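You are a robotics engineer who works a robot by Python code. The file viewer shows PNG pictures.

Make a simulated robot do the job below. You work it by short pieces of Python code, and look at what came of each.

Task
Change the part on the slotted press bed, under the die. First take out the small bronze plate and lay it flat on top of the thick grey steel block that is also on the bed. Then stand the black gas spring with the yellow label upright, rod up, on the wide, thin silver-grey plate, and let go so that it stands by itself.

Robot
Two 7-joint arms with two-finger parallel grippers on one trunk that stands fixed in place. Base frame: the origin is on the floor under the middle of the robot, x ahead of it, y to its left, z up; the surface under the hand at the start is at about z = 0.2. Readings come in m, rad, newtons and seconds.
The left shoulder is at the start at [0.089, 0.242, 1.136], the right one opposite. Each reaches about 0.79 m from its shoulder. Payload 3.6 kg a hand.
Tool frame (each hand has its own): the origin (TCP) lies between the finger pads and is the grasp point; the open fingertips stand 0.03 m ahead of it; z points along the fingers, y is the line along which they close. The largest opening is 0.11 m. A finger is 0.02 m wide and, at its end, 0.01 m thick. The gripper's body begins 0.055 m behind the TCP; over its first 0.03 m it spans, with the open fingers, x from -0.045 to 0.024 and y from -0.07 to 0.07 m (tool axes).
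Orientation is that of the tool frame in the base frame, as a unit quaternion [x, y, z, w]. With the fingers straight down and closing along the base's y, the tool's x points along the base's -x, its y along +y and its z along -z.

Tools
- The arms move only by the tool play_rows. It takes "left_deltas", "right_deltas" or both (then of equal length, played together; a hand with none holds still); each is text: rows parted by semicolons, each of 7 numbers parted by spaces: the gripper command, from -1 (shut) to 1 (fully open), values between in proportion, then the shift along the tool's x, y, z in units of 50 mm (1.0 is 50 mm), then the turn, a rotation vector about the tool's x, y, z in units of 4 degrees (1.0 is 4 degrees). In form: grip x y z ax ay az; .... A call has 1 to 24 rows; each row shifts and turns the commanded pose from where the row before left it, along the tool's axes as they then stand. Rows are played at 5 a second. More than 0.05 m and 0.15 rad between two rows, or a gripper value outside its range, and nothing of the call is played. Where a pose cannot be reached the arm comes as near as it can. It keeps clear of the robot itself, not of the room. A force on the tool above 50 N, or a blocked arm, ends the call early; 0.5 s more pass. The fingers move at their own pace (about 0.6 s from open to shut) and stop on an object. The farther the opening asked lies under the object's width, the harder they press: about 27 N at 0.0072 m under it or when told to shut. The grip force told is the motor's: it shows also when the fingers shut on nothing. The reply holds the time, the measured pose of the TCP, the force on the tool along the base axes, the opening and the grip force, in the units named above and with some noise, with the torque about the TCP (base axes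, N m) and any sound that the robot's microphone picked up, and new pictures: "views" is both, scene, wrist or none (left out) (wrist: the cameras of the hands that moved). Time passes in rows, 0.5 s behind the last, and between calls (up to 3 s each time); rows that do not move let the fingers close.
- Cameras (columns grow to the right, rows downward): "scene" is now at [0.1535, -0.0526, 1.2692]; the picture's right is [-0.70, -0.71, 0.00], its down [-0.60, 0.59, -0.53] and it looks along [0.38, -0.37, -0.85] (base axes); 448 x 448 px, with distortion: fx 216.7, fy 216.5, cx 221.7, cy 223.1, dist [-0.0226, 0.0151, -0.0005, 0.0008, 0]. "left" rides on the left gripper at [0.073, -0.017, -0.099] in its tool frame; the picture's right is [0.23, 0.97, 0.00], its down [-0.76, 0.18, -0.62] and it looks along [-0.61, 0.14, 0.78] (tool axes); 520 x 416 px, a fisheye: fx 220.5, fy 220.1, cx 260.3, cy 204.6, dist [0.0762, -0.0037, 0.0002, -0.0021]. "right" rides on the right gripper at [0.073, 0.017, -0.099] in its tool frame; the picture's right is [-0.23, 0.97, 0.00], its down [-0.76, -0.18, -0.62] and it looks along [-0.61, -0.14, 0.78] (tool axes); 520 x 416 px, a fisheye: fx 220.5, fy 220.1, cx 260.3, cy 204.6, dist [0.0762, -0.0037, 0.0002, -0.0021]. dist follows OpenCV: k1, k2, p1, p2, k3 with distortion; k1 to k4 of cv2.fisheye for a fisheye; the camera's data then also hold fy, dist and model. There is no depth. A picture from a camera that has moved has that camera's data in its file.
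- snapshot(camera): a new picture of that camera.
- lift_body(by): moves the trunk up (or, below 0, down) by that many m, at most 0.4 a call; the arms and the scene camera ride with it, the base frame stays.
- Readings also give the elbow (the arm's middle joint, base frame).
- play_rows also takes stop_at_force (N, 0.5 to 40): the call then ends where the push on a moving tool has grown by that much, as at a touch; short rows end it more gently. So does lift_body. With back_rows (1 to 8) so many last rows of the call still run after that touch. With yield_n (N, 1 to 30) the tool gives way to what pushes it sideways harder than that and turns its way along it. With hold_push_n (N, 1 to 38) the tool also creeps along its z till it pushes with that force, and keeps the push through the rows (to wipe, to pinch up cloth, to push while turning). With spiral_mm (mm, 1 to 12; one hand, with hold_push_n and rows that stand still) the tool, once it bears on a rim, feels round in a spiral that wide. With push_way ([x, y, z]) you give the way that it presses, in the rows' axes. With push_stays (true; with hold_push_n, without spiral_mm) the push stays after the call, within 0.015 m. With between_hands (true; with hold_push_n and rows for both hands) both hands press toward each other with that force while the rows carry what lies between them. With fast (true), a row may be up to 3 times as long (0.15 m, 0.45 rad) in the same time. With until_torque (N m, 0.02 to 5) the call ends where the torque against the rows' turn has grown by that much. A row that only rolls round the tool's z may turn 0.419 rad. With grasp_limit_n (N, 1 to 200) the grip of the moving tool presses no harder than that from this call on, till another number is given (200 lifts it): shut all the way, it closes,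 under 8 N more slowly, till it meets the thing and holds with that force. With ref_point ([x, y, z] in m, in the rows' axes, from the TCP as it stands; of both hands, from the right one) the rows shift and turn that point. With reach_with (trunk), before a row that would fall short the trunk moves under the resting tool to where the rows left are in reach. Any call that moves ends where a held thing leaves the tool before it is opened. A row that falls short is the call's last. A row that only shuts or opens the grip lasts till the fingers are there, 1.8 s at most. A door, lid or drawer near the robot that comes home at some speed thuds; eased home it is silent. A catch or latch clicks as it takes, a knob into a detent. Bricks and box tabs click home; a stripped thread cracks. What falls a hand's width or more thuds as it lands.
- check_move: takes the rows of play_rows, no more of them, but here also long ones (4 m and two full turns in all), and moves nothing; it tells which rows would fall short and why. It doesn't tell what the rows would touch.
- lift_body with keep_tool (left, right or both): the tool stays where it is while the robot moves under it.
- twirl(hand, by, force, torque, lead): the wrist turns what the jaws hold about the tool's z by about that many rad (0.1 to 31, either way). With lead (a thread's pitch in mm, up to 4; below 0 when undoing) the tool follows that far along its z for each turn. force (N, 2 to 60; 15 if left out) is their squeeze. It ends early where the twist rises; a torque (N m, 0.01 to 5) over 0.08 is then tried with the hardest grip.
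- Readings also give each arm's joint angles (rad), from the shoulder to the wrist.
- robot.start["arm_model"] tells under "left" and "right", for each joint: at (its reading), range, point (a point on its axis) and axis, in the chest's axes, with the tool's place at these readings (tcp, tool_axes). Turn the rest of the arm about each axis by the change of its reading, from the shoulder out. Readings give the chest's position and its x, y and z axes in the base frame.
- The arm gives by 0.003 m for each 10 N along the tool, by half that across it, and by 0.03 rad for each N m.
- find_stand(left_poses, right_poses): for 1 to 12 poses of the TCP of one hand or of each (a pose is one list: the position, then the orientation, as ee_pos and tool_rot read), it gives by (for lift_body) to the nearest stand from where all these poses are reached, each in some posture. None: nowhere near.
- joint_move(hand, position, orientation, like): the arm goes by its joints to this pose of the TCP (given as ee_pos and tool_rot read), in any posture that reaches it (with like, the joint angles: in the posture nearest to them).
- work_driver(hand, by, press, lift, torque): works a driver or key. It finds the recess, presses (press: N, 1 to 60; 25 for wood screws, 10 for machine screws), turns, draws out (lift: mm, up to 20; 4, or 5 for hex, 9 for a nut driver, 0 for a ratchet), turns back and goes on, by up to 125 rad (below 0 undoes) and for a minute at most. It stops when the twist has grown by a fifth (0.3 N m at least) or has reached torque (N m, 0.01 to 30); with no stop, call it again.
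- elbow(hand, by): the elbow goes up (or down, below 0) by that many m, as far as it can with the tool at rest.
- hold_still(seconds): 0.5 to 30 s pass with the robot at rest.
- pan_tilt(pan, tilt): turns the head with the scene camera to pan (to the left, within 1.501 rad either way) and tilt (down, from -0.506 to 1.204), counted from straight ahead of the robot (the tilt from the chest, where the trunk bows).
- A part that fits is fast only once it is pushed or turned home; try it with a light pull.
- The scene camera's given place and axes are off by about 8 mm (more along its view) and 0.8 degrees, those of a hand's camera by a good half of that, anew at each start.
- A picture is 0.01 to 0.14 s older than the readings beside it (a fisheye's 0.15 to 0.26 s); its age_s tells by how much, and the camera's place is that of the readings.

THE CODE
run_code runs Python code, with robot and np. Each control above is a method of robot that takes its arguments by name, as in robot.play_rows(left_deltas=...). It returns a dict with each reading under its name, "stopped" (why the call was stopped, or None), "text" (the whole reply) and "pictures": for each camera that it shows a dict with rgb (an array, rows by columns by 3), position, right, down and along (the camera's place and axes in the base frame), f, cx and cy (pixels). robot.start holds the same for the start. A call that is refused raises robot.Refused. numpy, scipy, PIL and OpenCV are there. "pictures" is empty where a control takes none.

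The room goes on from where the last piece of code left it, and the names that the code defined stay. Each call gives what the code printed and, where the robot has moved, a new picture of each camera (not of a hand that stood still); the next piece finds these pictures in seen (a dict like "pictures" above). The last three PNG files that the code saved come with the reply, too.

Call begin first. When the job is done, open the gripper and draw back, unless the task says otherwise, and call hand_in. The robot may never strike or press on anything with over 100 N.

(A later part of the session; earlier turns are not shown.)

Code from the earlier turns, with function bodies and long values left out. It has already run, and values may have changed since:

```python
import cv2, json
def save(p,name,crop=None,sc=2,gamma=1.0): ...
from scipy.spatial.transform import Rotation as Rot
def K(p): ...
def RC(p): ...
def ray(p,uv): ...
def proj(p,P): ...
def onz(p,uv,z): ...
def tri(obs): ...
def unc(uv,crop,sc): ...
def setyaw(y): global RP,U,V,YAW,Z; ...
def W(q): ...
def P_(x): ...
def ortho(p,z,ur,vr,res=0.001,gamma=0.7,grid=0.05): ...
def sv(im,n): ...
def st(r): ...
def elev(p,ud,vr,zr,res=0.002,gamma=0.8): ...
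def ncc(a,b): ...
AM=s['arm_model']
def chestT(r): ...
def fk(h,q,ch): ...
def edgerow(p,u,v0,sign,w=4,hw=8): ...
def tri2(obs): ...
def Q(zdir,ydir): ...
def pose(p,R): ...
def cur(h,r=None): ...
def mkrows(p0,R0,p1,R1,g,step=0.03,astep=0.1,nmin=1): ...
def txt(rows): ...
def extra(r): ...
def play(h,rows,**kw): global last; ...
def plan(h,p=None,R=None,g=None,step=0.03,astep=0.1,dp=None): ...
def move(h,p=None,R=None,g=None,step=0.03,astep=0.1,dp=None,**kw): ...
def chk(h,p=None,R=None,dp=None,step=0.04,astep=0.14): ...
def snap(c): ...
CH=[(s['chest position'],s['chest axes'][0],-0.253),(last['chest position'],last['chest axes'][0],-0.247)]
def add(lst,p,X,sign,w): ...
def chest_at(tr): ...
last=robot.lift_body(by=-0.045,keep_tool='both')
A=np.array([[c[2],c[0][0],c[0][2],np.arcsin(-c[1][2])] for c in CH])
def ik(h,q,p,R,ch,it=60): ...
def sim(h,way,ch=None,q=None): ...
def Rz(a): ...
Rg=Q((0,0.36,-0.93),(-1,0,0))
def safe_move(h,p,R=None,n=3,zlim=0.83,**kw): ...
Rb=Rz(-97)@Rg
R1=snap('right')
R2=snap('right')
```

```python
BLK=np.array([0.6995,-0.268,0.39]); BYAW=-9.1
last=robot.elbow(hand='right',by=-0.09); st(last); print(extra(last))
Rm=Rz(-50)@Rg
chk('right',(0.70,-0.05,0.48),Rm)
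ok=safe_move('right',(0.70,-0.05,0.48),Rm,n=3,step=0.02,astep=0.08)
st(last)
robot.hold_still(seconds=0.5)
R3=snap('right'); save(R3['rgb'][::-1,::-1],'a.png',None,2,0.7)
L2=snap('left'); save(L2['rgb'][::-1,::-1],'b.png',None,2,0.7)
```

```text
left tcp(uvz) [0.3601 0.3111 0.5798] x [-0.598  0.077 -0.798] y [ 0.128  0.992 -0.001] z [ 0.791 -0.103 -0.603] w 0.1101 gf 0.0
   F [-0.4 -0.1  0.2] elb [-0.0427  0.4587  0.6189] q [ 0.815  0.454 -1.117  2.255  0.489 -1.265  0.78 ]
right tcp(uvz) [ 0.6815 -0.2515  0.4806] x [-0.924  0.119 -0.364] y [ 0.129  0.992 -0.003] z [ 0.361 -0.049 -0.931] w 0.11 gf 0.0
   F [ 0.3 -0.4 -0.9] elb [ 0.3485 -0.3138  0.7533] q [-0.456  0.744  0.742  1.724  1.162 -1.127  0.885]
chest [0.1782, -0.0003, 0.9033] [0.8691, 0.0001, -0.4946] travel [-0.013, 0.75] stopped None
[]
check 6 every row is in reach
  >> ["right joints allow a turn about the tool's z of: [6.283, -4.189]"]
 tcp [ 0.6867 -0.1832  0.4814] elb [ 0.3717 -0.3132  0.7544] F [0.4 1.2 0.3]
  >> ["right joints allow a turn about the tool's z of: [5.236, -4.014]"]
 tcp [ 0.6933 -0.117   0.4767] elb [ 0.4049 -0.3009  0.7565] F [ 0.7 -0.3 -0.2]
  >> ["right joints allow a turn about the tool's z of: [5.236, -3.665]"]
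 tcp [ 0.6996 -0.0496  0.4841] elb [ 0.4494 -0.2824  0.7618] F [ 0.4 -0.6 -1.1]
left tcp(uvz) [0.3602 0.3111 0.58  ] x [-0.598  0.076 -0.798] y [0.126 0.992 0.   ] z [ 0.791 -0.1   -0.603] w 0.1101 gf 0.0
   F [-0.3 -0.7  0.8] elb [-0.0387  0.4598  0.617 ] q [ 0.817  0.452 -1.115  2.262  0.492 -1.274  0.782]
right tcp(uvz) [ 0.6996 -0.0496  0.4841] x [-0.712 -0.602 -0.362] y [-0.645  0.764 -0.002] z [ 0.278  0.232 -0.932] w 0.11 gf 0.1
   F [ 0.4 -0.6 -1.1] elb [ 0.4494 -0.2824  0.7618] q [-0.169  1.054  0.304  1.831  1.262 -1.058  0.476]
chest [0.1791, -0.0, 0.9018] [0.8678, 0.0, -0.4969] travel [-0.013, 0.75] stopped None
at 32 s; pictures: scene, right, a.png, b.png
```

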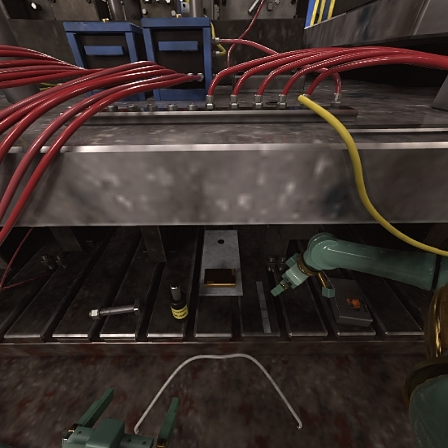

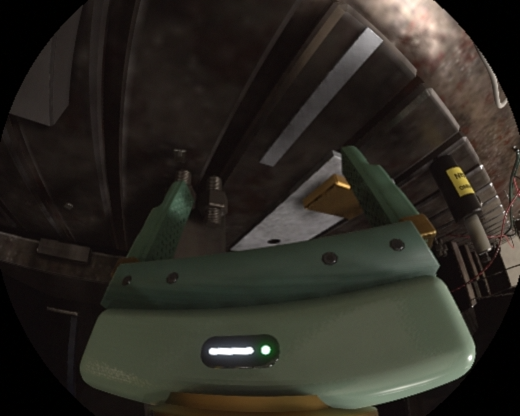

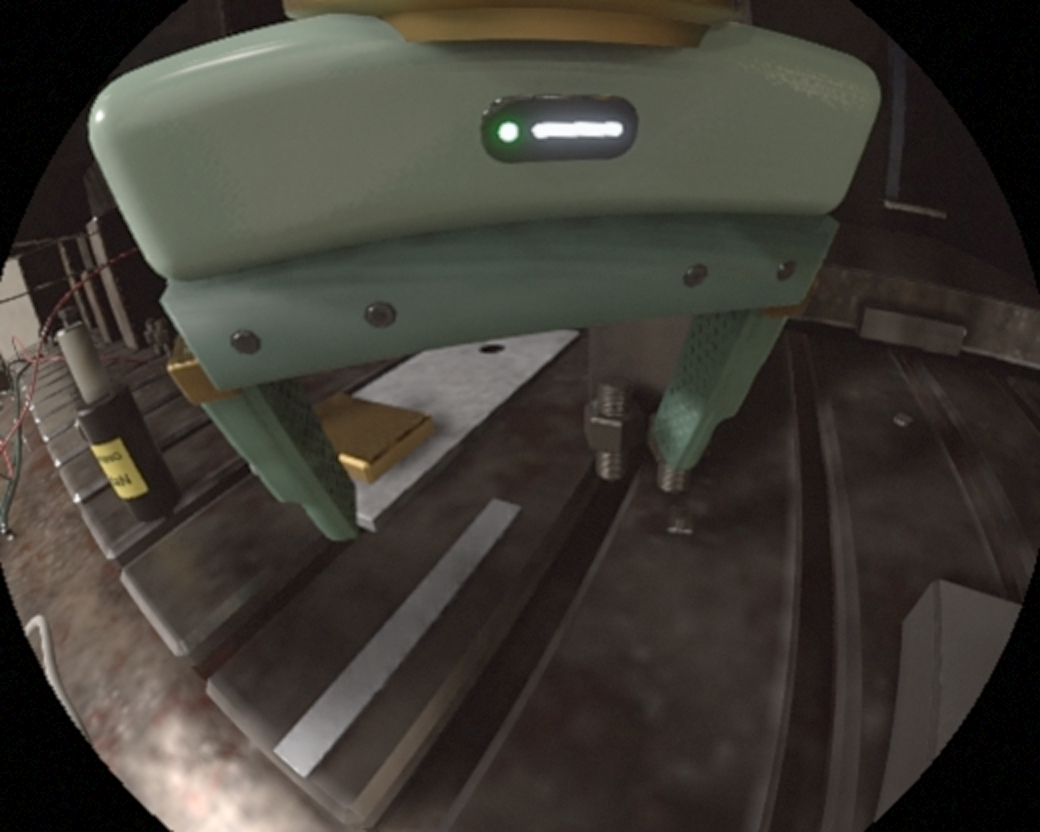

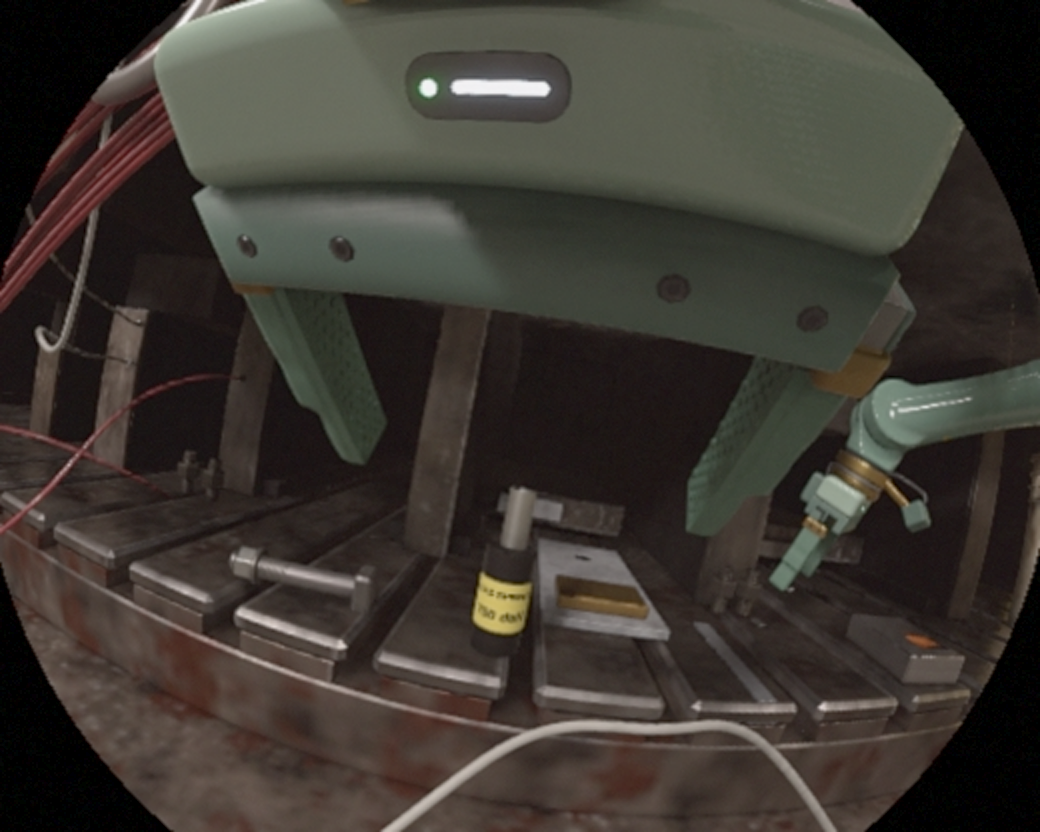

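```python
chk('right',(0.75,0.12,0.47),Rg)
ok=safe_move('right',(0.75,0.12,0.47),Rg,n=2,step=0.02,astep=0.08)
last=robot.hold_still(seconds=0.5); st(last)
R4=snap('right'); save(R4['rgb'][::-1,::-1],'a.png',None,2,0.7)
sv(ortho(R4,0.382,(0.68,0.92),(0.04,0.32),res=0.0004,grid=0.02),'b.png')
sv(ortho(R3,0.382,(0.68,0.92),(0.04,0.32),res=0.0004,grid=0.02),'c.png')
```

```text
check 7 every row is in reach
  >> ["right joints allow a turn about the tool's z of: [2.793, -3.316]", 'the right wrist leant on something, up to 13 N', 'stops so far: 1', 'stopped in row 4 (right hand): the arm was blocked; the commanded pose is now the measured one']
STOPPED stopped in row 4 (right hand): the arm was blocked; the commanded pose is now the measured one
 tcp [ 0.7088 -0.0134  0.48  ] elb [ 0.4776 -0.2622  0.7616] F [-0.4 -0.3 -0.5]
halt
left tcp(uvz) [0.3601 0.3111 0.5799] x [-0.597  0.077 -0.798] y [ 0.129  0.992 -0.   ] z [ 0.792 -0.103 -0.602] w 0.1101 gf 0.0
   F [ 1.3 -0.1  0. ] elb [-0.0375  0.4571  0.6137] q [ 0.817  0.452 -1.115  2.26   0.492 -1.272  0.782]
right tcp(uvz) [ 0.7091 -0.0134  0.48  ] x [-0.59  -0.72  -0.364] y [-0.774  0.633  0.004] z [ 0.228  0.284 -0.931] w 0.11 gf 0.0
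   F [-0.  -0.6  0.1] elb [ 0.4776 -0.2622  0.7616] q [ 0.026  1.114  0.106  1.759  1.346 -1.035  0.298]
chest [0.1791, -0.0, 0.9018] [0.8678, 0.0001, -0.4969] travel [-0.015, 0.749] stopped None
at 34 s; pictures: scene, right, a.png, b.png, c.png
```

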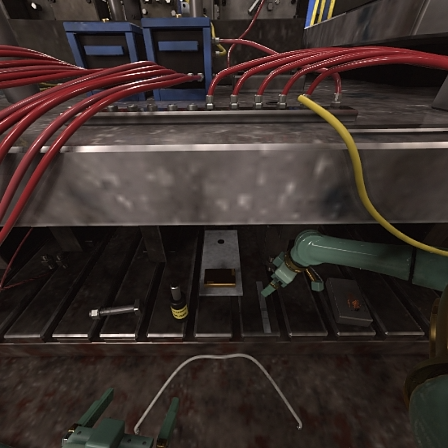

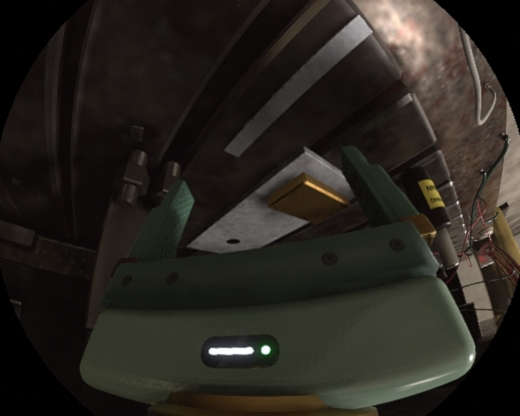

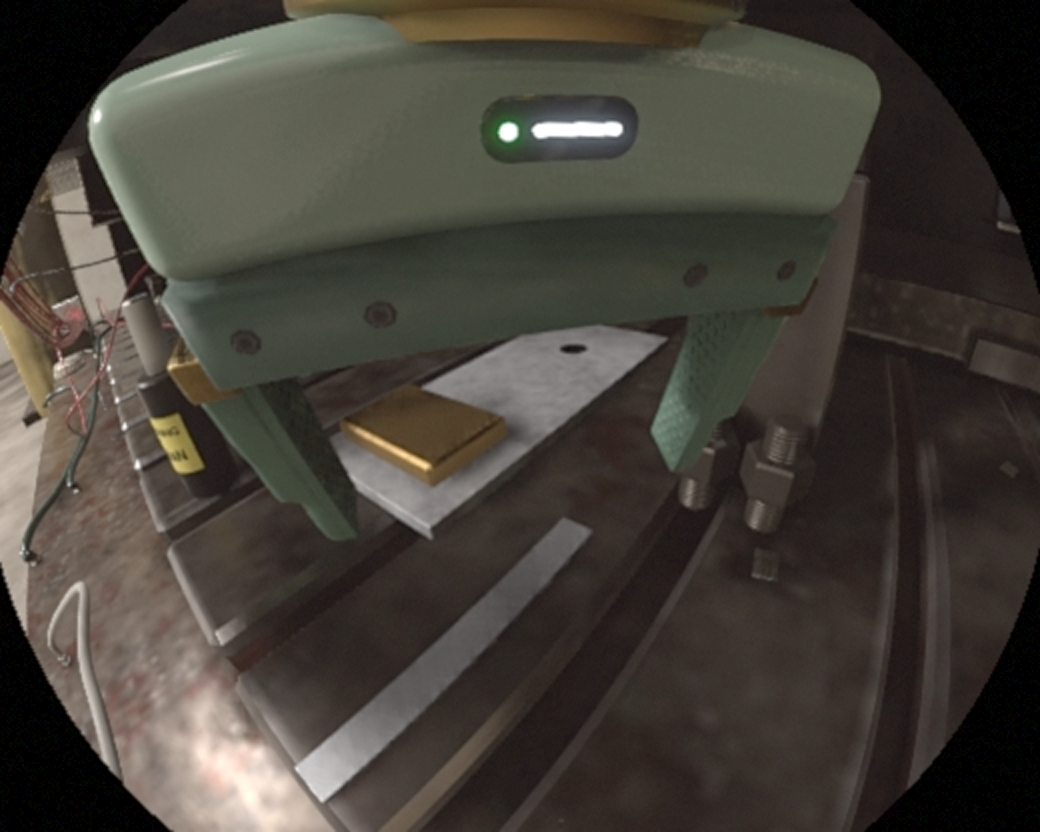

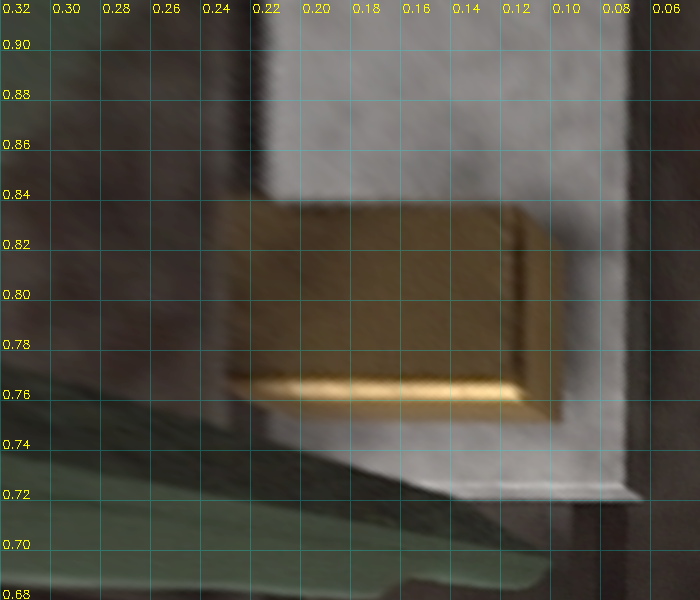

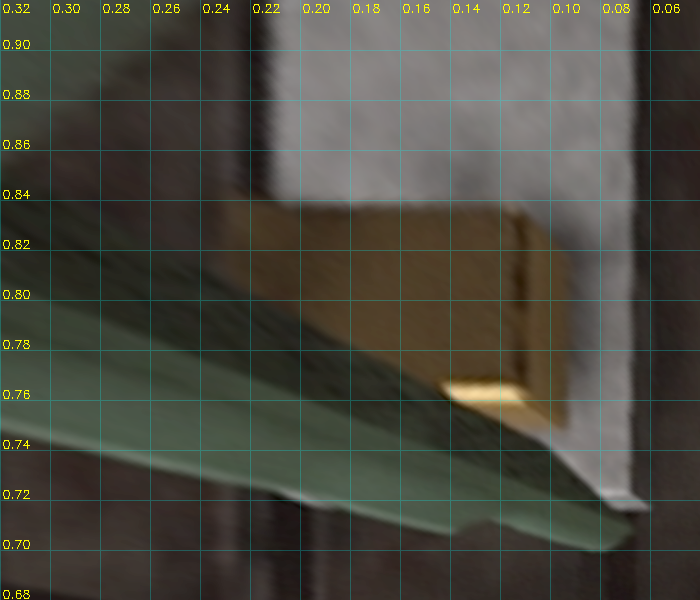

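```python
blk_q=last['right_joint angles']; blk_pts=P_(fk('right',blk_q,chestT(last))[2]); print(blk_pts)
Hb=snap('scene'); Lb=snap('left')
move('right',dp=(-0.03,-0.015,-0.01),step=0.01); st(last)
RL2=Q((0.9,-0.35,-0.02),(0.35,0.9,0))
chk('left',(0.40,0.29,0.60),RL2)
save(Lb['rgb'][::-1,::-1],'a.png',(330,130,520,320),5,0.55)
save(Hb,'b.png',(230,200,380,330),6,0.55)
```

```text
[[ 0.2615  0.0133  0.8922]
 [ 0.3091 -0.0353  0.8922]
 [ 0.3539 -0.1089  0.8559]
 [ 0.4786 -0.2631  0.7597]
 [ 0.5503 -0.2134  0.7181]
 [ 0.6656 -0.0671  0.6578]
 [ 0.6781 -0.0514  0.6065]]
  >> ["right joints allow a turn about the tool's z of: [5.411, -3.491]", 'stops so far: 1']
left tcp(uvz) [0.3601 0.3112 0.58  ] x [-0.597  0.077 -0.798] y [ 0.129  0.992 -0.   ] z [ 0.792 -0.103 -0.602] w 0.1101 gf 0.0
   F [0.2 0.6 0.5] elb [-0.0381  0.4607  0.6186] q [ 0.817  0.452 -1.115  2.26   0.492 -1.272  0.782]
right tcp(uvz) [ 0.6805 -0.0285  0.4702] x [-0.59  -0.72  -0.364] y [-0.774  0.633  0.004] z [ 0.228  0.284 -0.931] w 0.11 gf 0.0
   F [ 0.4 -0.1 -0.8] elb [ 0.455  -0.2795  0.7596] q [-0.138  1.072  0.204  1.84   1.274 -0.99   0.312]
chest [0.179, 0.0001, 0.9018] [0.8679, 0.0001, -0.4968] travel [-0.015, 0.749] stopped None
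check 5 every row is in reach
at 35 s; pictures: scene, right, a.png, b.png
```

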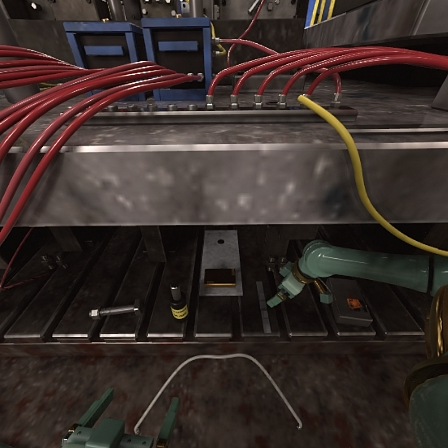

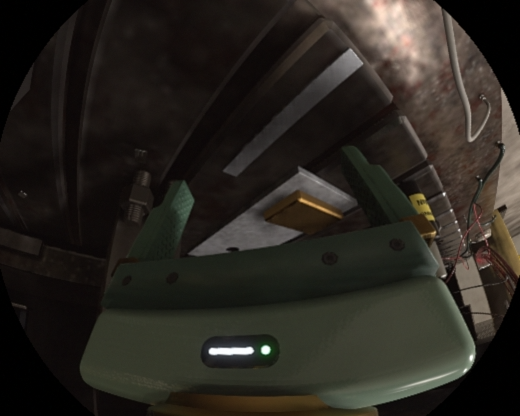

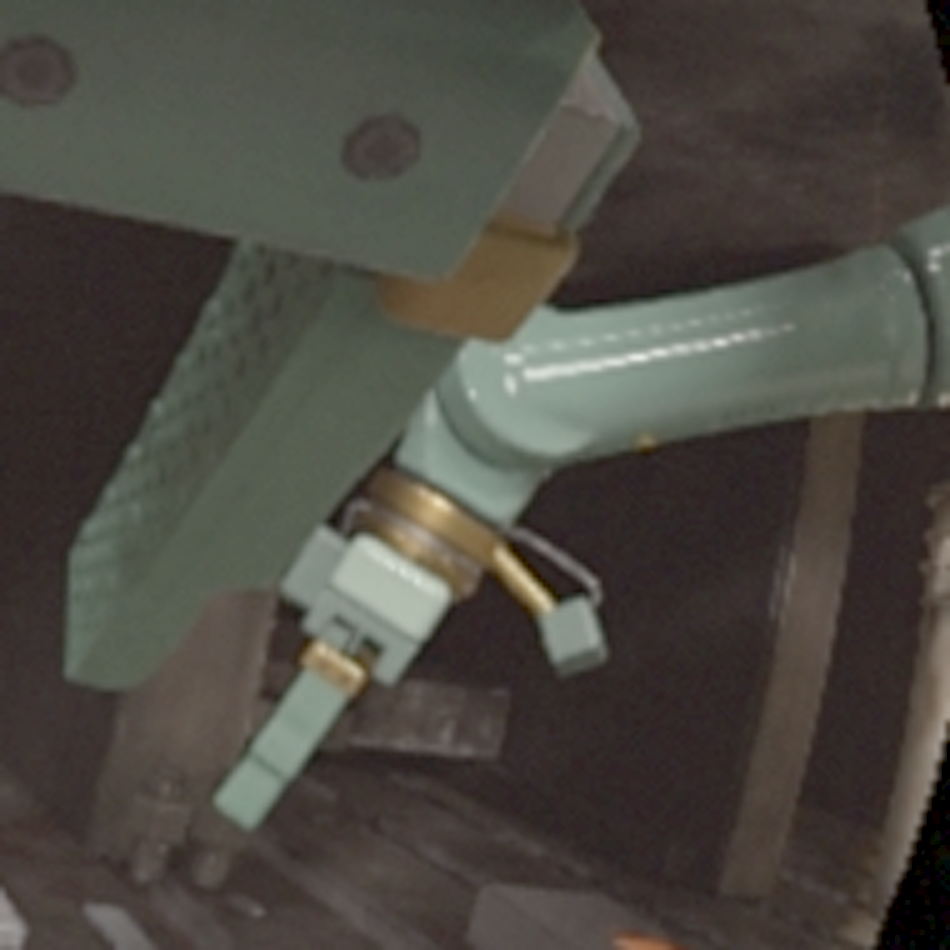

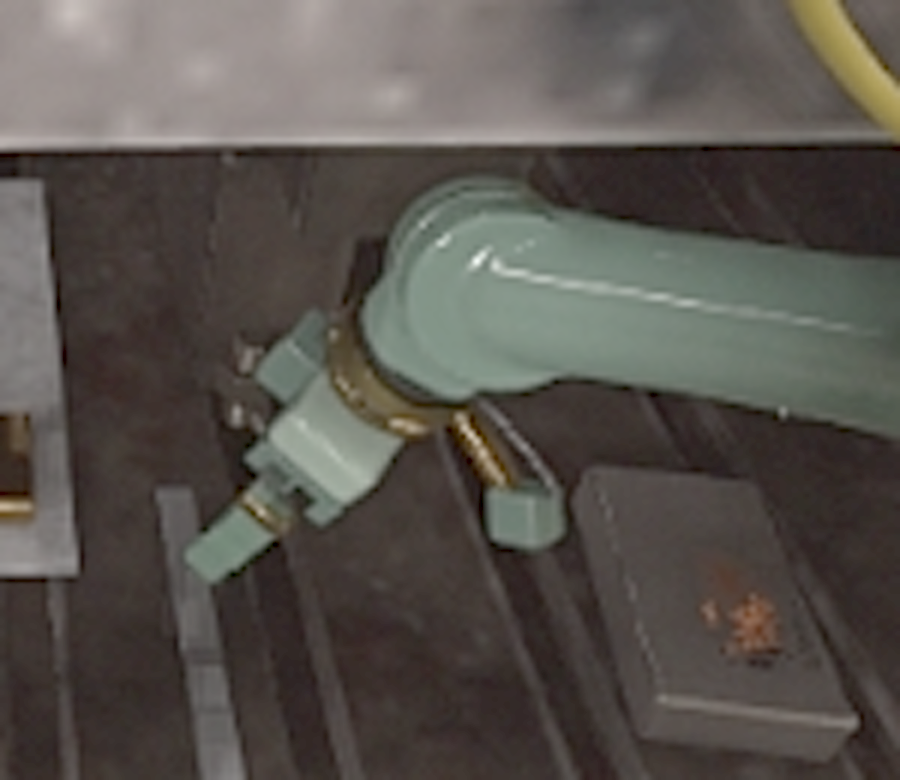

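```python
move('left',(0.40,0.29,0.60),RL2,step=0.02,astep=0.08); 
last=robot.hold_still(seconds=0.5); st(last)
def avgsnap(c,n=4):
    ps=[snap(c) for _ in range(n)]; p=dict(ps[-1]); p['rgb']=np.mean([x['rgb'] for x in ps],0).round().astype(np.uint8); return p
L3=avgsnap('left'); save(L3['rgb'][::-1,::-1],'a.png',None,2.4,0.5); print(P_(L3['position']))
save(R2['rgb'][::-1,::-1],'b.png',(0,0,160,300),4,0.55)
```

```text
>> ["left joints allow a turn about the tool's z of: [5.76, -4.014]", 'stops so far: 1']
left tcp(uvz) [0.4003 0.2913 0.6012] x [-0.021  0.006 -1.   ] y [ 0.363  0.932 -0.002] z [ 0.932 -0.363 -0.022] w 0.1101 gf 0.1
   F [-0.1 -0.1  0.7] elb [-0.0505  0.4596  0.6156] q [ 0.799  0.482 -1.145  1.953  0.073 -0.084  0.422]
right tcp(uvz) [ 0.6808 -0.0285  0.4701] x [-0.59  -0.72  -0.364] y [-0.774  0.633  0.004] z [ 0.228  0.284 -0.931] w 0.11 gf 0.2
   F [0.3 0.7 0. ] elb [ 0.46   -0.2793  0.762 ] q [-0.138  1.072  0.202  1.84   1.276 -0.991  0.312]
chest [0.1791, -0.0, 0.9018] [0.8678, 0.0001, -0.4969] travel [-0.015, 0.749] stopped None
[0.3    0.3101 0.5297]
at 38 s; pictures: scene, left, a.png, b.png
```

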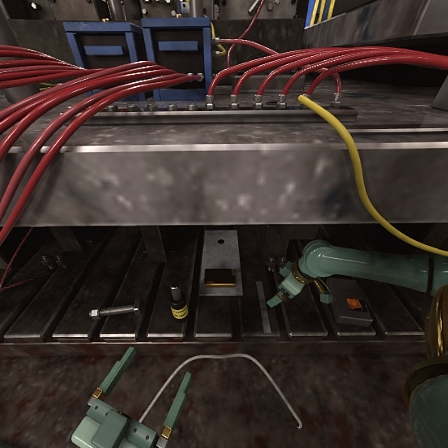

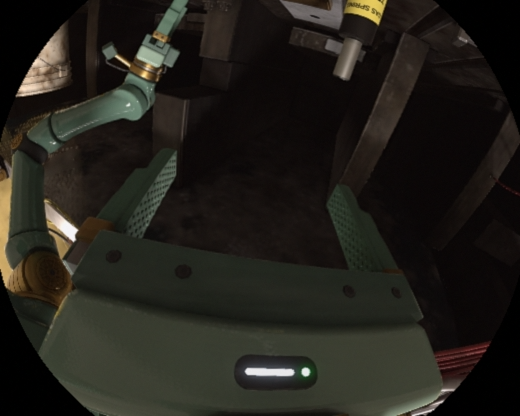

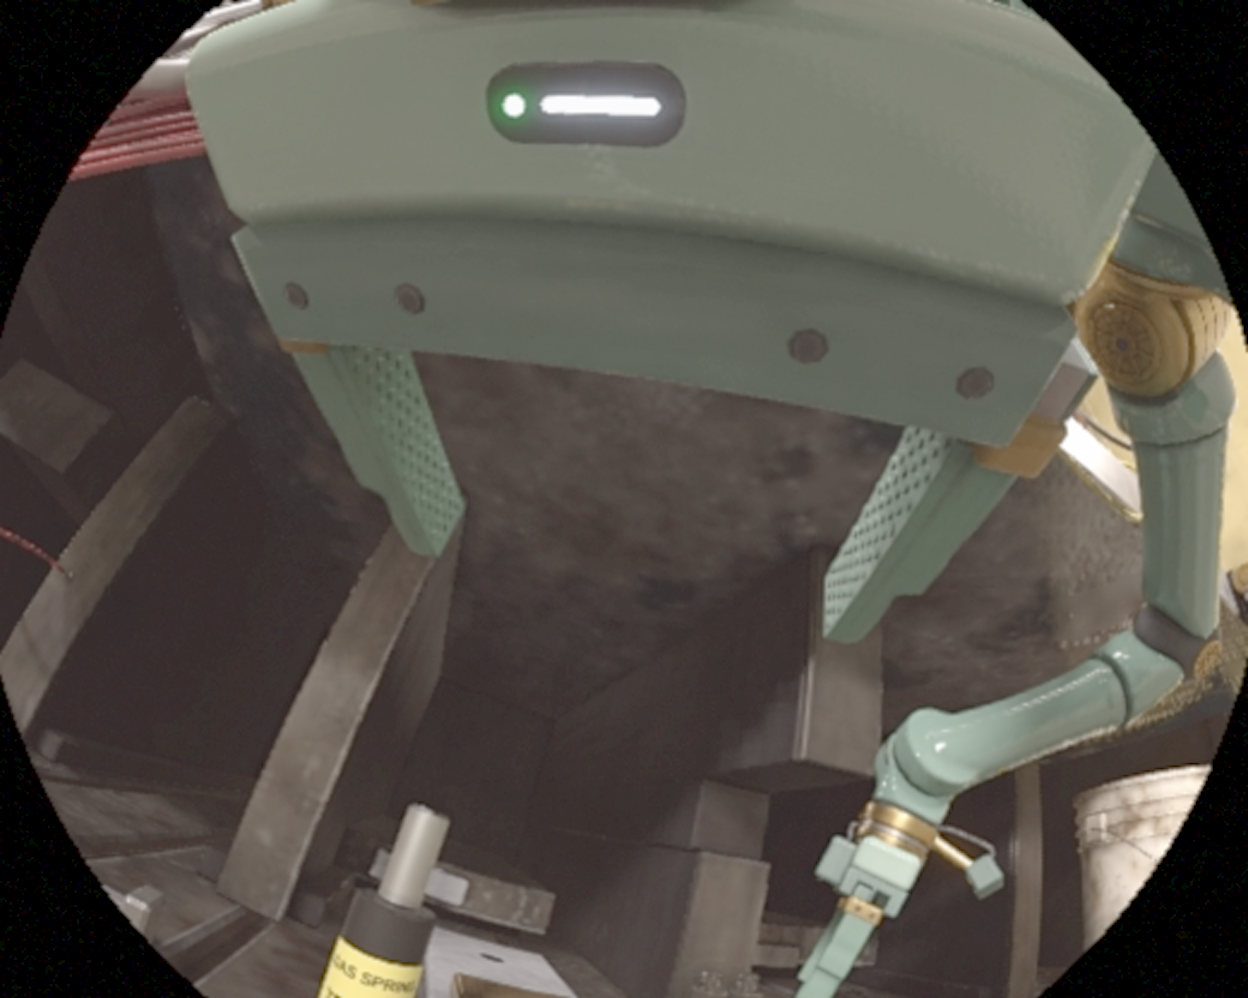

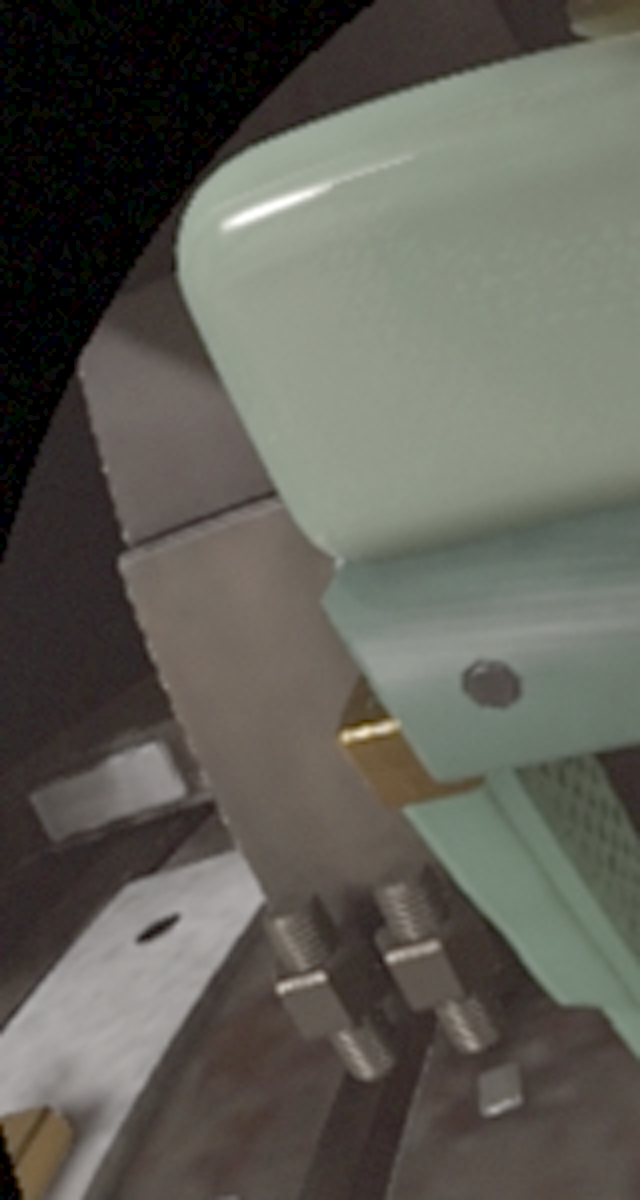

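```python
def fl(uv,sc,crop=(0,0)):
    a=unc(uv,crop,sc); return (519-a[0],415-a[1])
def onu(p,uv,u):
    o,d=ray(p,uv); o=P_(o); d=P_(d); return o+d*(u-o[0])/d[0]
def onv(p,uv,v):
    o,d=ray(p,uv); o=P_(o); d=P_(d); return o+d*(v-o[1])/d[1]
T=P_(onz(L3,fl((815,548),2.4),0.912)); print('top-left',T)
for n,uv in [('bot-left',(800,760)),('bot-right',(878,775)),('right edge',(882,640))]: print(n,onu(L3,fl(uv,2.4),T[0]))
for n,uv in [('post top',(703,783)),('post seam',(697,850))]: print(n,onv(L3,fl(uv,2.4),T[1]))
print('post seam L',[ (P_(x[0]),x[1]) for x in [tri([(L3,fl((697,850),2.4)),(R2,fl((122,560),4))])]])
print('left post base',P_(onz(L3,fl((280,918),2.4),0.35)),P_(onz(L3,fl((220,890),2.4),0.35)))
print('spring top',[ (P_(x[0]),x[1]) for x in [tri([(L3,fl((431,813),2.4)),(R3,fl((72,328),2)),(L2,fl((521,489),2))])]])
def draw(p,segs,name,sc=2.4,gamma=0.5,flip=True,crop=None):
    im=cv2.resize(p['rgb'],None,fx=sc,fy=sc,interpolation=cv2.INTER_CUBIC); im=np.ascontiguousarray((255*(im/255.)**gamma).astype(np.uint8))
    for sg in segs:
        sg=np.array(sg,float); pts=np.concatenate([np.linspace(sg[i],sg[i+1],12) for i in range(len(sg)-1)])
        uv=(proj(p,W(pts))+.5)*sc-.5
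        if np.abs(uv).max()<1e4: cv2.polylines(im,[np.round(uv*16).astype(np.int32)],False,(0,255,0),1,cv2.LINE_AA,4)
    if flip: im=im[::-1,::-1]
    if crop: im=im[int(crop[1]*sc):int(crop[3]*sc),int(crop[0]*sc):int(crop[2]*sc)]
    sv(np.ascontiguousarray(im),name)
def box(lo,hi):
    (a,b,c_),(d,e,f)=lo,hi
    return [[(a,b,z),(d,b,z),(d,e,z),(a,e,z),(a,b,z)] for z in (c_,f)]+[[(x,y,c_),(x,y,f)] for x in (a,d) for y in (b,e)]
```

```text
top-left [ 0.7374 -0.0231  0.912 ]
bot-left [ 0.7374 -0.0198  0.6548]
bot-right [ 0.7374 -0.1276  0.6593]
right edge [ 0.7374 -0.1316  0.8232]
post top [ 0.9407 -0.0231  0.6475]
post seam [ 0.9237 -0.0231  0.561 ]
post seam L [(array([ 0.8902, -0.0052,  0.5559]), [[0.2, -1.2], [0.9, 2.3]])]
left post base [0.9552 0.4038 0.35  ] [0.9557 0.4747 0.35  ]
spring top [(array([0.6599, 0.2993, 0.5213]), [[1.4, -1.9], [0.8, 2.2], [-0.6, -0.2]])]
at 38 s; pictures: none, as the robot has not moved
```

```python
OBS={'beam':((0.712,-0.13,0.645),(2,0.0,0.92)),'die':((0.44,-2,0.908),(2,2,1.0)),'post':((0.885,-0.11,0.35),(2,0.0,0.65)),'studs':((0.84,-0.09,0.35),(0.92,0.0,0.43)),
     'postL':((0.89,0.385,0.35),(2,0.48,0.92)),'spring':((0.635,0.275,0.35),(0.685,0.335,0.525))}
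def dbox(P,b):
    lo,hi=np.array(b[0]),np.array(b[1]); return np.linalg.norm(np.maximum(0,np.maximum(lo-P,P-hi)),axis=-1)
def spheres(q,ch,h='right'):
    t,R,pts,ax=fk(h,q,ch); S=[]
    for f in np.linspace(0,1,8): S.append((pts[2]+(pts[3]-pts[2])*f,0.05,'upper'))
    S.append((pts[3],0.06,'elbow'))
    for f in np.linspace(0,1,10): S.append((pts[4]+(pts[5]-pts[4])*f,0.042,'fore'))
    S.append((pts[5],0.056,'wrist')); S.append((pts[6],0.045,'wrist2'))
    for y in (-0.045,0,0.045):
        for z in (-0.075,-0.1): S.append((t+R@np.array([-0.012,y,z]),0.04,'body'))
    S.append((t+R@np.array([0.08,0.017,-0.11]),0.028,'cam'))
    return P_(np.array([x[0] for x in S])),np.array([x[1] for x in S]),[x[2] for x in S]
def clear(q,ch,obs=None):
    C,rr,nm=spheres(q,ch); out={}
    for k,b in OBS.items():
        if obs and k not in obs: continue
        d=dbox(C,b)-rr; i=np.argmin(d); out[k]=(round(float(d[i]),3),nm[i])
    return out
print('at contact',clear(blk_q,chestT(last)))
def swivels(q,p,R,ch,h='right',n=40,ds=0.06):
    q0,e,_=ik(h,q,p,R,ch,200); out=[(0,q0,e)]
    for sg in (1,-1):
        q=q0.copy(); prev=None
        for i in range(1,n):
            t,Rt,pts,ax=fk(h,q,ch); J=np.vstack([np.cross(ax,t-pts).T,ax.T]); nv=np.linalg.svd(J)[2][-1]
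            if prev is None: nv=nv*np.sign(nv[2])*sg
            elif nv@prev<0: nv=-nv
            prev=nv; q,e,_=ik(h,q+ds*nv,p,R,ch)
            out.append((sg*i,q,e))
    return sorted(out,key=lambda x:x[0])
ch=chestT(last)
for tilt in (15,21,28):
  Rt_=Q((0,np.sin(np.radians(tilt)),-np.cos(np.radians(tilt))),(-1,0,0))
  for z in (0.395,0.43):
    print('tilt',tilt,'z',z)
    for i,q,e in swivels([1.2,0.59,-0.47,0.8,1.5,-1.27,-0.83],W((0.80,0.165,z)),Rt_,ch)[::8]:
        pts=P_(fk('right',q,ch)[2]); print('  ',i,q.round(2),'e%.4f'%e,'elb',pts[3].round(3),clear(q,ch,['beam','post']))
```

```text
73 0.031 0.737] {'beam': (0.022, 'fore'), 'post': (0.088, 'wrist')}
   -23 [ 1.49  0.55 -1.55  0.31  2.3  -1.04 -0.98] e0.0000 elb [0.571 0.028 0.733] {'beam': (0.02, 'fore'), 'post': (0.088, 'wrist')}
   -15 [ 1.43  0.54 -1.2   0.31  1.98 -1.1  -0.95] e0.0000 elb [0.569 0.026 0.728] {'beam': (0.019, 'fore'), 'post': (0.088, 'wrist')}
   -7 [ 1.38  0.52 -0.85  0.31  1.67 -1.16 -0.93] e0.0000 elb [0.566 0.027 0.723] {'beam': (0.022, 'fore'), 'post': (0.088, 'wrist')}
   1 [ 1.35  0.48 -0.49  0.31  1.36 -1.23 -0.93] e0.0000 elb [0.562 0.029 0.719] {'beam': (0.028, 'fore'), 'post': (0.088, 'wrist')}
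   9 [ 1.33  0.43 -0.13  0.31  1.05 -1.28 -0.96] e0.0000 elb [0.559 0.033 0.716] {'beam': (0.035, 'fore'), 'post': (0.088, 'wrist')}
   17 [ 1.33  0.37  0.22  0.31  0.74 -1.31 -1.  ] e0.0000 elb [0.556 0.039 0.714] {'beam': (0.042, 'fore'), 'post': (0.088, 'wrist')}
   25 [ 1.35  0.32  0.57  0.31  0.42 -1.33 -1.06] e0.0000 elb [0.555 0.045 0.715] {'beam': (0.05, 'fore'), 'post': (0.088, 'wrist')}
   33 [ 1.39  0.29  0.91  0.31  0.09 -1.32 -1.12] e0.0000 elb [0.554 0.051 0.717] {'beam': (0.056, 'fore'), 'post': (0.088, 'wrist')}
tilt 15 z 0.43
   -39 [ 1.77  0.68 -2.26  0.69  2.73 -0.82 -0.96] e0.0000 elb [0.604 0.002 0.794] {'beam': (0.0, 'fore'), 'post': (0.088, 'wrist')}
   -31 [ 1.67  0.73 -1.94  0.69  2.43 -0.9  -0.84] e0.0000 elb [ 0.601 -0.012  0.781] {'beam': (-0.008, 'fore'), 'post': (0.088, 'wrist')}
   -23 [ 1.55  0.75 -1.59  0.69  2.15 -1.01 -0.75] e0.0000 elb [ 0.595 -0.022  0.764] {'beam': (-0.011, 'fore'), 'post': (0.088, 'wrist')}
   -15 [ 1.42  0.73 -1.23  0.69  1.9  -1.13 -0.69] e0.0000 elb [ 0.586 -0.028  0.745] {'beam': (-0.01, 'fore'), 'post': (0.088, 'wrist')}
   -7 [ 1.31  0.68 -0.86  0.69  1.66 -1.26 -0.66] e0.0000 elb [ 0.574 -0.027  0.725] {'beam': (-0.004, 'fore'), 'post': (0.088, 'wrist')}
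   1 [ 1.22  0.59 -0.49  0.69  1.41 -1.4  -0.66] e0.0000 elb [ 0.56  -0.018  0.706] {'beam': (0.007, 'fore'), 'post': (0.088, 'wrist')}
   9 [ 1.18  0.48 -0.13  0.69  1.15 -1.52 -0.71] e0.0000 elb [ 0.547 -0.001  0.691] {'beam': (0.021, 'fore'), 'post': (0.088, 'wrist')}
   17 [ 1.19  0.36  0.22  0.69  0.87 -1.6  -0.79] e0.0000 elb [0.535 0.022 0.683] {'beam': (0.037, 'fore'), 'post': (0.088, 'wrist')}
   25 [ 1.23  0.25  0.55  0.69  0.57 -1.64 -0.9 ] e0.0000 elb [0.527 0.048 0.683] {'beam': (0.053, 'fore'), 'post': (0.088, 'wrist')}
   33 [ 1.31  0.17  0.87  0.69  0.26 -1.63 -1.03] e0.0000 elb [0.525 0.073 0.692] {'beam': (0.064, 'wrist'), 'post': (0.088, 'wrist')}
tilt 21 z 0.395
   -39 [ 1.55  0.59 -2.01  0.37  2.86 -0.92 -1.19] e0.0000 elb [0.578 0.016 0.74 ] {'beam': (0.007, 'fore'), 'post': (0.073, 'wrist')}
   -31 [ 1.51  0.6  -1.83  0.37  2.69 -0.94 -1.15] e0.0000 elb [0.577 0.014 0.737] {'beam': (0.005, 'fore'), 'post': (0.073, 'wrist')}
   -23 [ 1.45  0.6  -1.49  0.37  2.36 -0.99 -1.09] e0.0000 elb [0.574 0.01  0.731] {'beam': (0.003, 'fore'), 'post': (0.073, 'wrist')}
   -15 [ 1.38  0.59 -1.14  0.37  2.05 -1.06 -1.04] e0.0000 elb [0.57  0.008 0.724] {'beam': (0.004, 'fore'), 'post': (0.073, 'wrist')}
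   -7 [ 1.33  0.56 -0.78  0.37  1.75 -1.14 -1.01] e0.0000 elb [0.565 0.009 0.717] {'beam': (0.008, 'fore'), 'post': (0.073, 'wrist')}
   1 [ 1.29  0.51 -0.42  0.37  1.45 -1.21 -1.01] e0.0000 elb [0.56  0.013 0.711] {'beam': (0.015, 'fore'), 'post': (0.073, 'wrist')}
   9 [ 1.27  0.45 -0.06  0.37  1.14 -1.28 -1.03] e0.0000 elb [0.555 0.02  0.706] {'beam': (0.023, 'fore'), 'post': (0.073, 'wrist')}
   17 [ 1.28  0.38  0.29  0.37  0.83 -1.33 -1.08] e0.0000 elb [0.552 0.028 0.704] {'beam': (0.032, 'fore'), 'post': (0.073, 'wrist')}
   25 [ 1.31  0.33  0.64  0.37  0.51 -1.35 -1.14] e0.0000 elb [0.55  0.037 0.705] {'beam': (0.04, 'fore'), 'post': (0.073, 'wrist')}
   33 [ 1.36  0.28  0.98  0.37  0.19 -1.35 -1.22] e0.0000 elb [0.55  0.046 0.709] {'beam': (0.047, 'fore'), 'post': (0.073, 'wrist')}
tilt 21 z 0.43
   -39 [ 1.73  0.73 -2.18  0.71  2.81 -0.78 -1.1 ] e0.0000 elb [ 0.605 -0.014  0.79 ] {'beam': (-0.015, 'fore'), 'post': (0.073, 'wrist')}
   -31 [ 1.63  0.77 -1.87  0.71  2.5  -0.85 -0.97] e0.0000 elb [ 0.6   -0.027  0.776] {'beam': (-0.02, 'fore'), 'post': (0.073, 'wrist')}
   -23 [ 1.5   0.78 -1.52  0.71  2.22 -0.95 -0.87] e0.0000 elb [ 0.593 -0.037  0.759] {'beam': (-0.023, 'fore'), 'post': (0.073, 'wrist')}
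   -15 [ 1.37  0.76 -1.16  0.71  1.97 -1.07 -0.8 ] e0.0000 elb [ 0.583 -0.041  0.74 ] {'beam': (-0.02, 'fore'), 'post': (0.073, 'wrist')}
   -7 [ 1.26  0.7  -0.8   0.71  1.73 -1.2  -0.76] e0.0000 elb [ 0.571 -0.04   0.72 ] {'beam': (-0.015, 'fore'), 'post': (0.073, 'wrist')}
   1 [ 1.18  0.61 -0.43  0.71  1.48 -1.34 -0.75] e0.0000 elb [ 0.557 -0.03   0.701] {'beam': (-0.006, 'fore'), 'post': (0.073, 'wrist')}
   9 [ 1.14  0.5  -0.07  0.71  1.22 -1.48 -0.79] e0.0000 elb [ 0.543 -0.011  0.685] {'beam': (0.01, 'fore'), 'post': (0.073, 'wrist')}
   17 [ 1.15  0.37  0.28  0.71  0.95 -1.58 -0.86] e0.0000 elb [0.532 0.014 0.677] {'beam': (0.027, 'fore'), 'post': (0.073, 'wrist')}
   25 [ 1.21  0.26  0.61  0.71  0.65 -1.64 -0.97] e0.0000 elb [0.525 0.042 0.678] {'beam': (0.041, 'fore'), 'post': (0.073, 'wrist')}
   33 [ 1.3   0.17  0.93  0.71  0.34 -1.64 -1.1 ] e0.0000 elb [0.524 0.067 0.688] {'beam': (0.048, 'wrist'), 'post': (0.073, 'wrist')}
tilt 28 z 0.395
   -39 [ 1.47  0.61 -1.78  0.33  2.86 -0.95 -1.33] e0.0000 elb [0.573 0.007 0.729] {'beam': (-0.007, 'fore'), 'post': (0.058, 'wrist')}
   -31 [ 1.46  0.61 -1.74  0.33  2.82 -0.95 -1.32] e0.0000 elb [0.573 0.006 0.729] {'beam': (-0.007, 'fore'), 'post': (0.058, 'wrist')}
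   -23 [ 1.41  0.61 -1.4   0.33  2.5  -1.   -1.26] e0.0000 elb [0.57  0.004 0.724] {'beam': (-0.008, 'fore'), 'post': (0.058, 'wrist')}
   -15 [ 1.35  0.59 -1.05  0.33  2.18 -1.05 -1.21] e0.0000 elb [0.567 0.003 0.719] {'beam': (-0.006, 'fore'), 'post': (0.058, 'wrist')}
   -7 [ 1.3   0.56 -0.7   0.33  1.87 -1.12 -1.18] e0.0000 elb [0.563 0.004 0.713] {'beam': (-0.0, 'fore'), 'post': (0.058, 'wrist')}
   1 [ 1.27  0.51 -0.34  0.33  1.56 -1.19 -1.17] e0.0000 elb [0.56  0.008 0.709] {'beam': (0.007, 'fore'), 'post': (0.058, 'wrist')}
   9 [ 1.26  0.46  0.01  0.33  1.24 -1.25 -1.18] e0.0000 elb [0.556 0.013 0.706] {'beam': (0.015, 'fore'), 'post': (0.058, 'wrist')}
   17 [ 1.27  0.4   0.36  0.33  0.93 -1.3  -1.21] e0.0000 elb [0.554 0.019 0.704] {'beam': (0.022, 'fore'), 'post': (0.058, 'wrist')}
   25 [ 1.3   0.36  0.71  0.33  0.61 -1.33 -1.26] e0.0000 elb [0.553 0.026 0.705] {'beam': (0.028, 'fore'), 'post': (0.058, 'wrist')}
   33 [ 1.35  0.32  1.05  0.33  0.28 -1.34 -1.33] e0.0000 elb [0.553 0.033 0.708] {'beam': (0.033, 'fore'), 'post': (0.058, 'wrist')}
tilt 28 z 0.43
   -39 [ 1.65  0.78 -2.02  0.71  2.86 -0.78 -1.25] e0.0000 elb [ 0.601 -0.031  0.779] {'beam': (-0.031, 'fore'), 'post': (0.058, 'wrist')}
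   -31 [ 1.56  0.8  -1.77  0.71  2.63 -0.82 -1.15] e0.0000 elb [ 0.597 -0.04   0.768] {'beam': (-0.032, 'fore'), 'post': (0.058, 'wrist')}
   -23 [ 1.44  0.81 -1.44  0.71  2.34 -0.91 -1.04] e0.0000 elb [ 0.589 -0.049  0.752] {'beam': (-0.033, 'fore'), 'post': (0.058, 'wrist')}
   -15 [ 1.31  0.78 -1.08  0.71  2.08 -1.02 -0.95] e0.0000 elb [ 0.579 -0.052  0.733] {'beam': (-0.033, 'fore'), 'post': (0.058, 'wrist')}
   -7 [ 1.2   0.72 -0.72  0.71  1.83 -1.15 -0.9 ] e0.0000 elb [ 0.566 -0.05   0.714] {'beam': (-0.026, 'fore'), 'post': (0.058, 'wrist')}
   1 [ 1.13  0.62 -0.36  0.71  1.58 -1.3  -0.88] e0.0000 elb [ 0.553 -0.039  0.695] {'beam': (-0.013, 'fore'), 'post': (0.058, 'wrist')}
   9 [ 1.11  0.5  -0.    0.71  1.32 -1.44 -0.9 ] e0.0000 elb [ 0.539 -0.02   0.68 ] {'beam': (0.003, 'fore'), 'post': (0.058, 'wrist')}
   17 [ 1.13  0.38  0.35  0.71  1.04 -1.55 -0.96] e0.0000 elb [0.529 0.006 0.673] {'beam': (0.017, 'fore'), 'post': (0.058, 'wrist')}
   25 [ 1.19  0.27  0.68  0.71  0.75 -1.63 -1.06] e0.0000 elb [0.524 0.034 0.675] {'beam': (0.029, 'fore'), 'post': (0.058, 'wrist')}
   33 [ 1.29  0.19  1.    0.71  0.44 -1.64 -1.18] e0.0000 elb [0.525 0.06  0.686] {'beam': (0.033, 'wrist'), 'post': (0.058, 'wrist')}
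at 38 s; pictures: none, as the robot has not moved
```

```python
def RG(t,yaw=0): return Rz(yaw)@Q((0,np.sin(np.radians(t)),-np.cos(np.radians(t))),(-1,0,0))
def cl(obs=None): return clear(last['right_joint angles'],chestT(last),obs)
move('right',(0.64,-0.01,0.445),RG(18,-30),step=0.015,astep=0.06); print(cl())
last=robot.lift_body(by=-0.015,keep_tool='both'); print(extra(last)); print(cl())
last=robot.elbow(hand='right',by=-0.08); print(extra(last)); st(last); print(cl())
```

```text
>> ["right joints allow a turn about the tool's z of: [5.411, -3.491]", 'stops so far: 1']
{'beam': (0.048, 'wrist'), 'die': (0.053, 'upper'), 'post': (0.173, 'body'), 'studs': (0.151, 'body'), 'postL': (0.439, 'body'), 'spring': (0.235, 'body')}
['stops so far: 1']
{'beam': (0.048, 'wrist'), 'die': (0.058, 'upper'), 'post': (0.173, 'body'), 'studs': (0.15, 'body'), 'postL': (0.439, 'body'), 'spring': (0.235, 'body')}
['stops so far: 1']
left tcp(uvz) [0.3997 0.2908 0.6001] x [-0.02   0.005 -1.   ] y [ 0.361  0.932 -0.003] z [ 0.932 -0.361 -0.02 ] w 0.1101 gf 0.1
   F [-0.6 -0.3 -0.3] elb [-0.0448  0.4652  0.6027] q [ 0.817  0.49  -1.14   2.014  0.096 -0.145  0.429]
right tcp(uvz) [ 0.6407 -0.0086  0.4439] x [-0.472 -0.824 -0.312] y [-0.868  0.496  0.005] z [ 0.151  0.273 -0.95 ] w 0.11 gf 0.1
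   F [ 0.3 -0.5 -0.2] elb [ 0.3918 -0.2434  0.6628] q [ 0.003  0.702  0.325  1.929  1.267 -1.431  0.113]
chest [0.1865, 0.0002, 0.886] [0.8562, 0.0001, -0.5166] travel [0.0, 0.763] stopped None
{'beam': (0.047, 'wrist'), 'die': (0.094, 'upper'), 'post': (0.172, 'body'), 'studs': (0.149, 'body'), 'postL': (0.439, 'body'), 'spring': (0.235, 'body')}
at 41 s; pictures: scene, right
```

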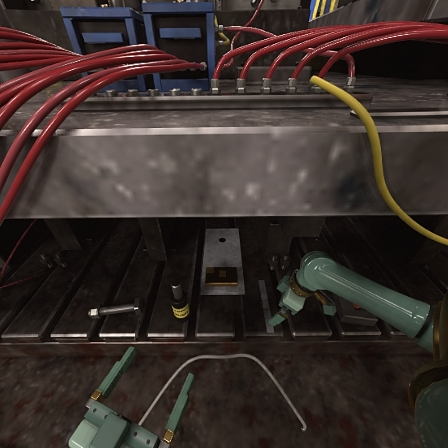

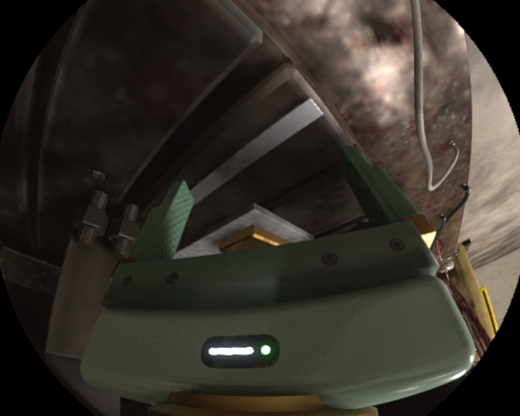

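```python
def gmove(p,R=None,seg=0.04,aseg=0.25,mind=0.015,obs=None,step=0.012,astep=0.05,verbose=True,**kw):
    h='right'; p0,R0=cur(h); p1=W(p); R=R0 if R is None else R; rv=Rot.from_matrix(R0.T@R).as_rotvec()
    n=max(1,int(np.ceil(np.linalg.norm(p1-p0)/seg)),int(np.ceil(np.linalg.norm(rv)/aseg)))
    for i in range(1,n+1):
        f=i/n; pi=p0+(p1-p0)*f; Ri=R0@Rot.from_rotvec(rv*f).as_matrix()
        ch=chestT(last); q,e,_=ik(h,last['right_joint angles'],pi,Ri,ch); c_=clear(q,ch,obs); k=min(c_,key=lambda k:c_[k][0])
        if c_[k][0]<mind or e>0.003: print('PREDICTED problem',P_(pi),k,c_[k],e); return False
        move(h,P_(pi),Ri,step=step,astep=astep,**kw)
        c_=cl(obs); k=min(c_,key=lambda k:c_[k][0])
        if verbose: print(' tcp',P_(last['right_ee_pos']),'elb',P_(last['right_elbow']),'F',P_(last['right_contact_force']).round(1),k,c_[k],'w',last['right_gripper_width'],'tr',last['trunk travel left (down, up)'][0])
        if last['stopped']: return False
    return True
def extra(r):
    keys=('time:','left_','right_','trunk travel','chest ','head pan','right joints allow','left joints allow','stops so far')
    return [l for l in r['text'].split('\n') if not l.startswith(keys)]
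RL3=Q((0.9,-0.30,-0.30),(0.30,0.9,0))
move('left',(0.40,0.29,0.585),RL3,step=0.02,astep=0.08)
gmove((0.655,0.15,0.44),RG(15)); st(last)
last=robot.hold_still(seconds=0.5)
L4=avgsnap('left'); draw(L4,box((0.712,-0.13,0.645),(1.0,0,0.912)),'a.png')
R5=avgsnap('right'); save(R5['rgb'][::-1,::-1],'b.png',None,2,0.7)
```

```text
tcp [0.6441 0.0305 0.4427] elb [ 0.4226 -0.2295  0.6574] F [ 0.1  0.6 -0.4] beam (0.037, 'wrist') w 0.11 tr 0.0
 tcp [0.6473 0.0707 0.443 ] elb [ 0.4482 -0.2021  0.6519] F [ 0.5 -0.1  0.2] beam (0.028, 'wrist') w 0.11 tr 0.0
 tcp [0.6516 0.1103 0.4418] elb [ 0.4675 -0.1702  0.64  ] F [-0.4 -0.5  0.2] beam (0.037, 'wrist') w 0.11 tr 0.0
 tcp [0.6538 0.1509 0.4386] elb [ 0.4815 -0.1329  0.6341] F [-0.3  0.6 -0.1] beam (0.061, 'wrist') w 0.11 tr 0.0
left tcp(uvz) [0.3999 0.2899 0.5848] x [-0.282  0.095 -0.955] y [0.312 0.95  0.002] z [ 0.907 -0.297 -0.298] w 0.1101 gf 0.1
   F [-0.3 -0.6  0.1] elb [-0.0284  0.478   0.6063] q [ 0.897  0.476 -1.189  2.124  0.295 -0.642  0.559]
right tcp(uvz) [0.6538 0.1509 0.4386] x [ 0.002 -0.964 -0.264] y [-1.    -0.003  0.005] z [-0.005  0.264 -0.964] w 0.11 gf 0.1
   F [-0.3  0.6 -0.1] elb [ 0.4815 -0.1329  0.6341] q [ 0.627  0.677 -0.199  1.679  1.332 -1.665 -0.082]
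chest [0.1869, -0.0006, 0.885] [0.8554, 0.0, -0.5179] travel [0.0, 0.763] stopped None
at 48 s; pictures: scene, right, left, a.png, b.png
```

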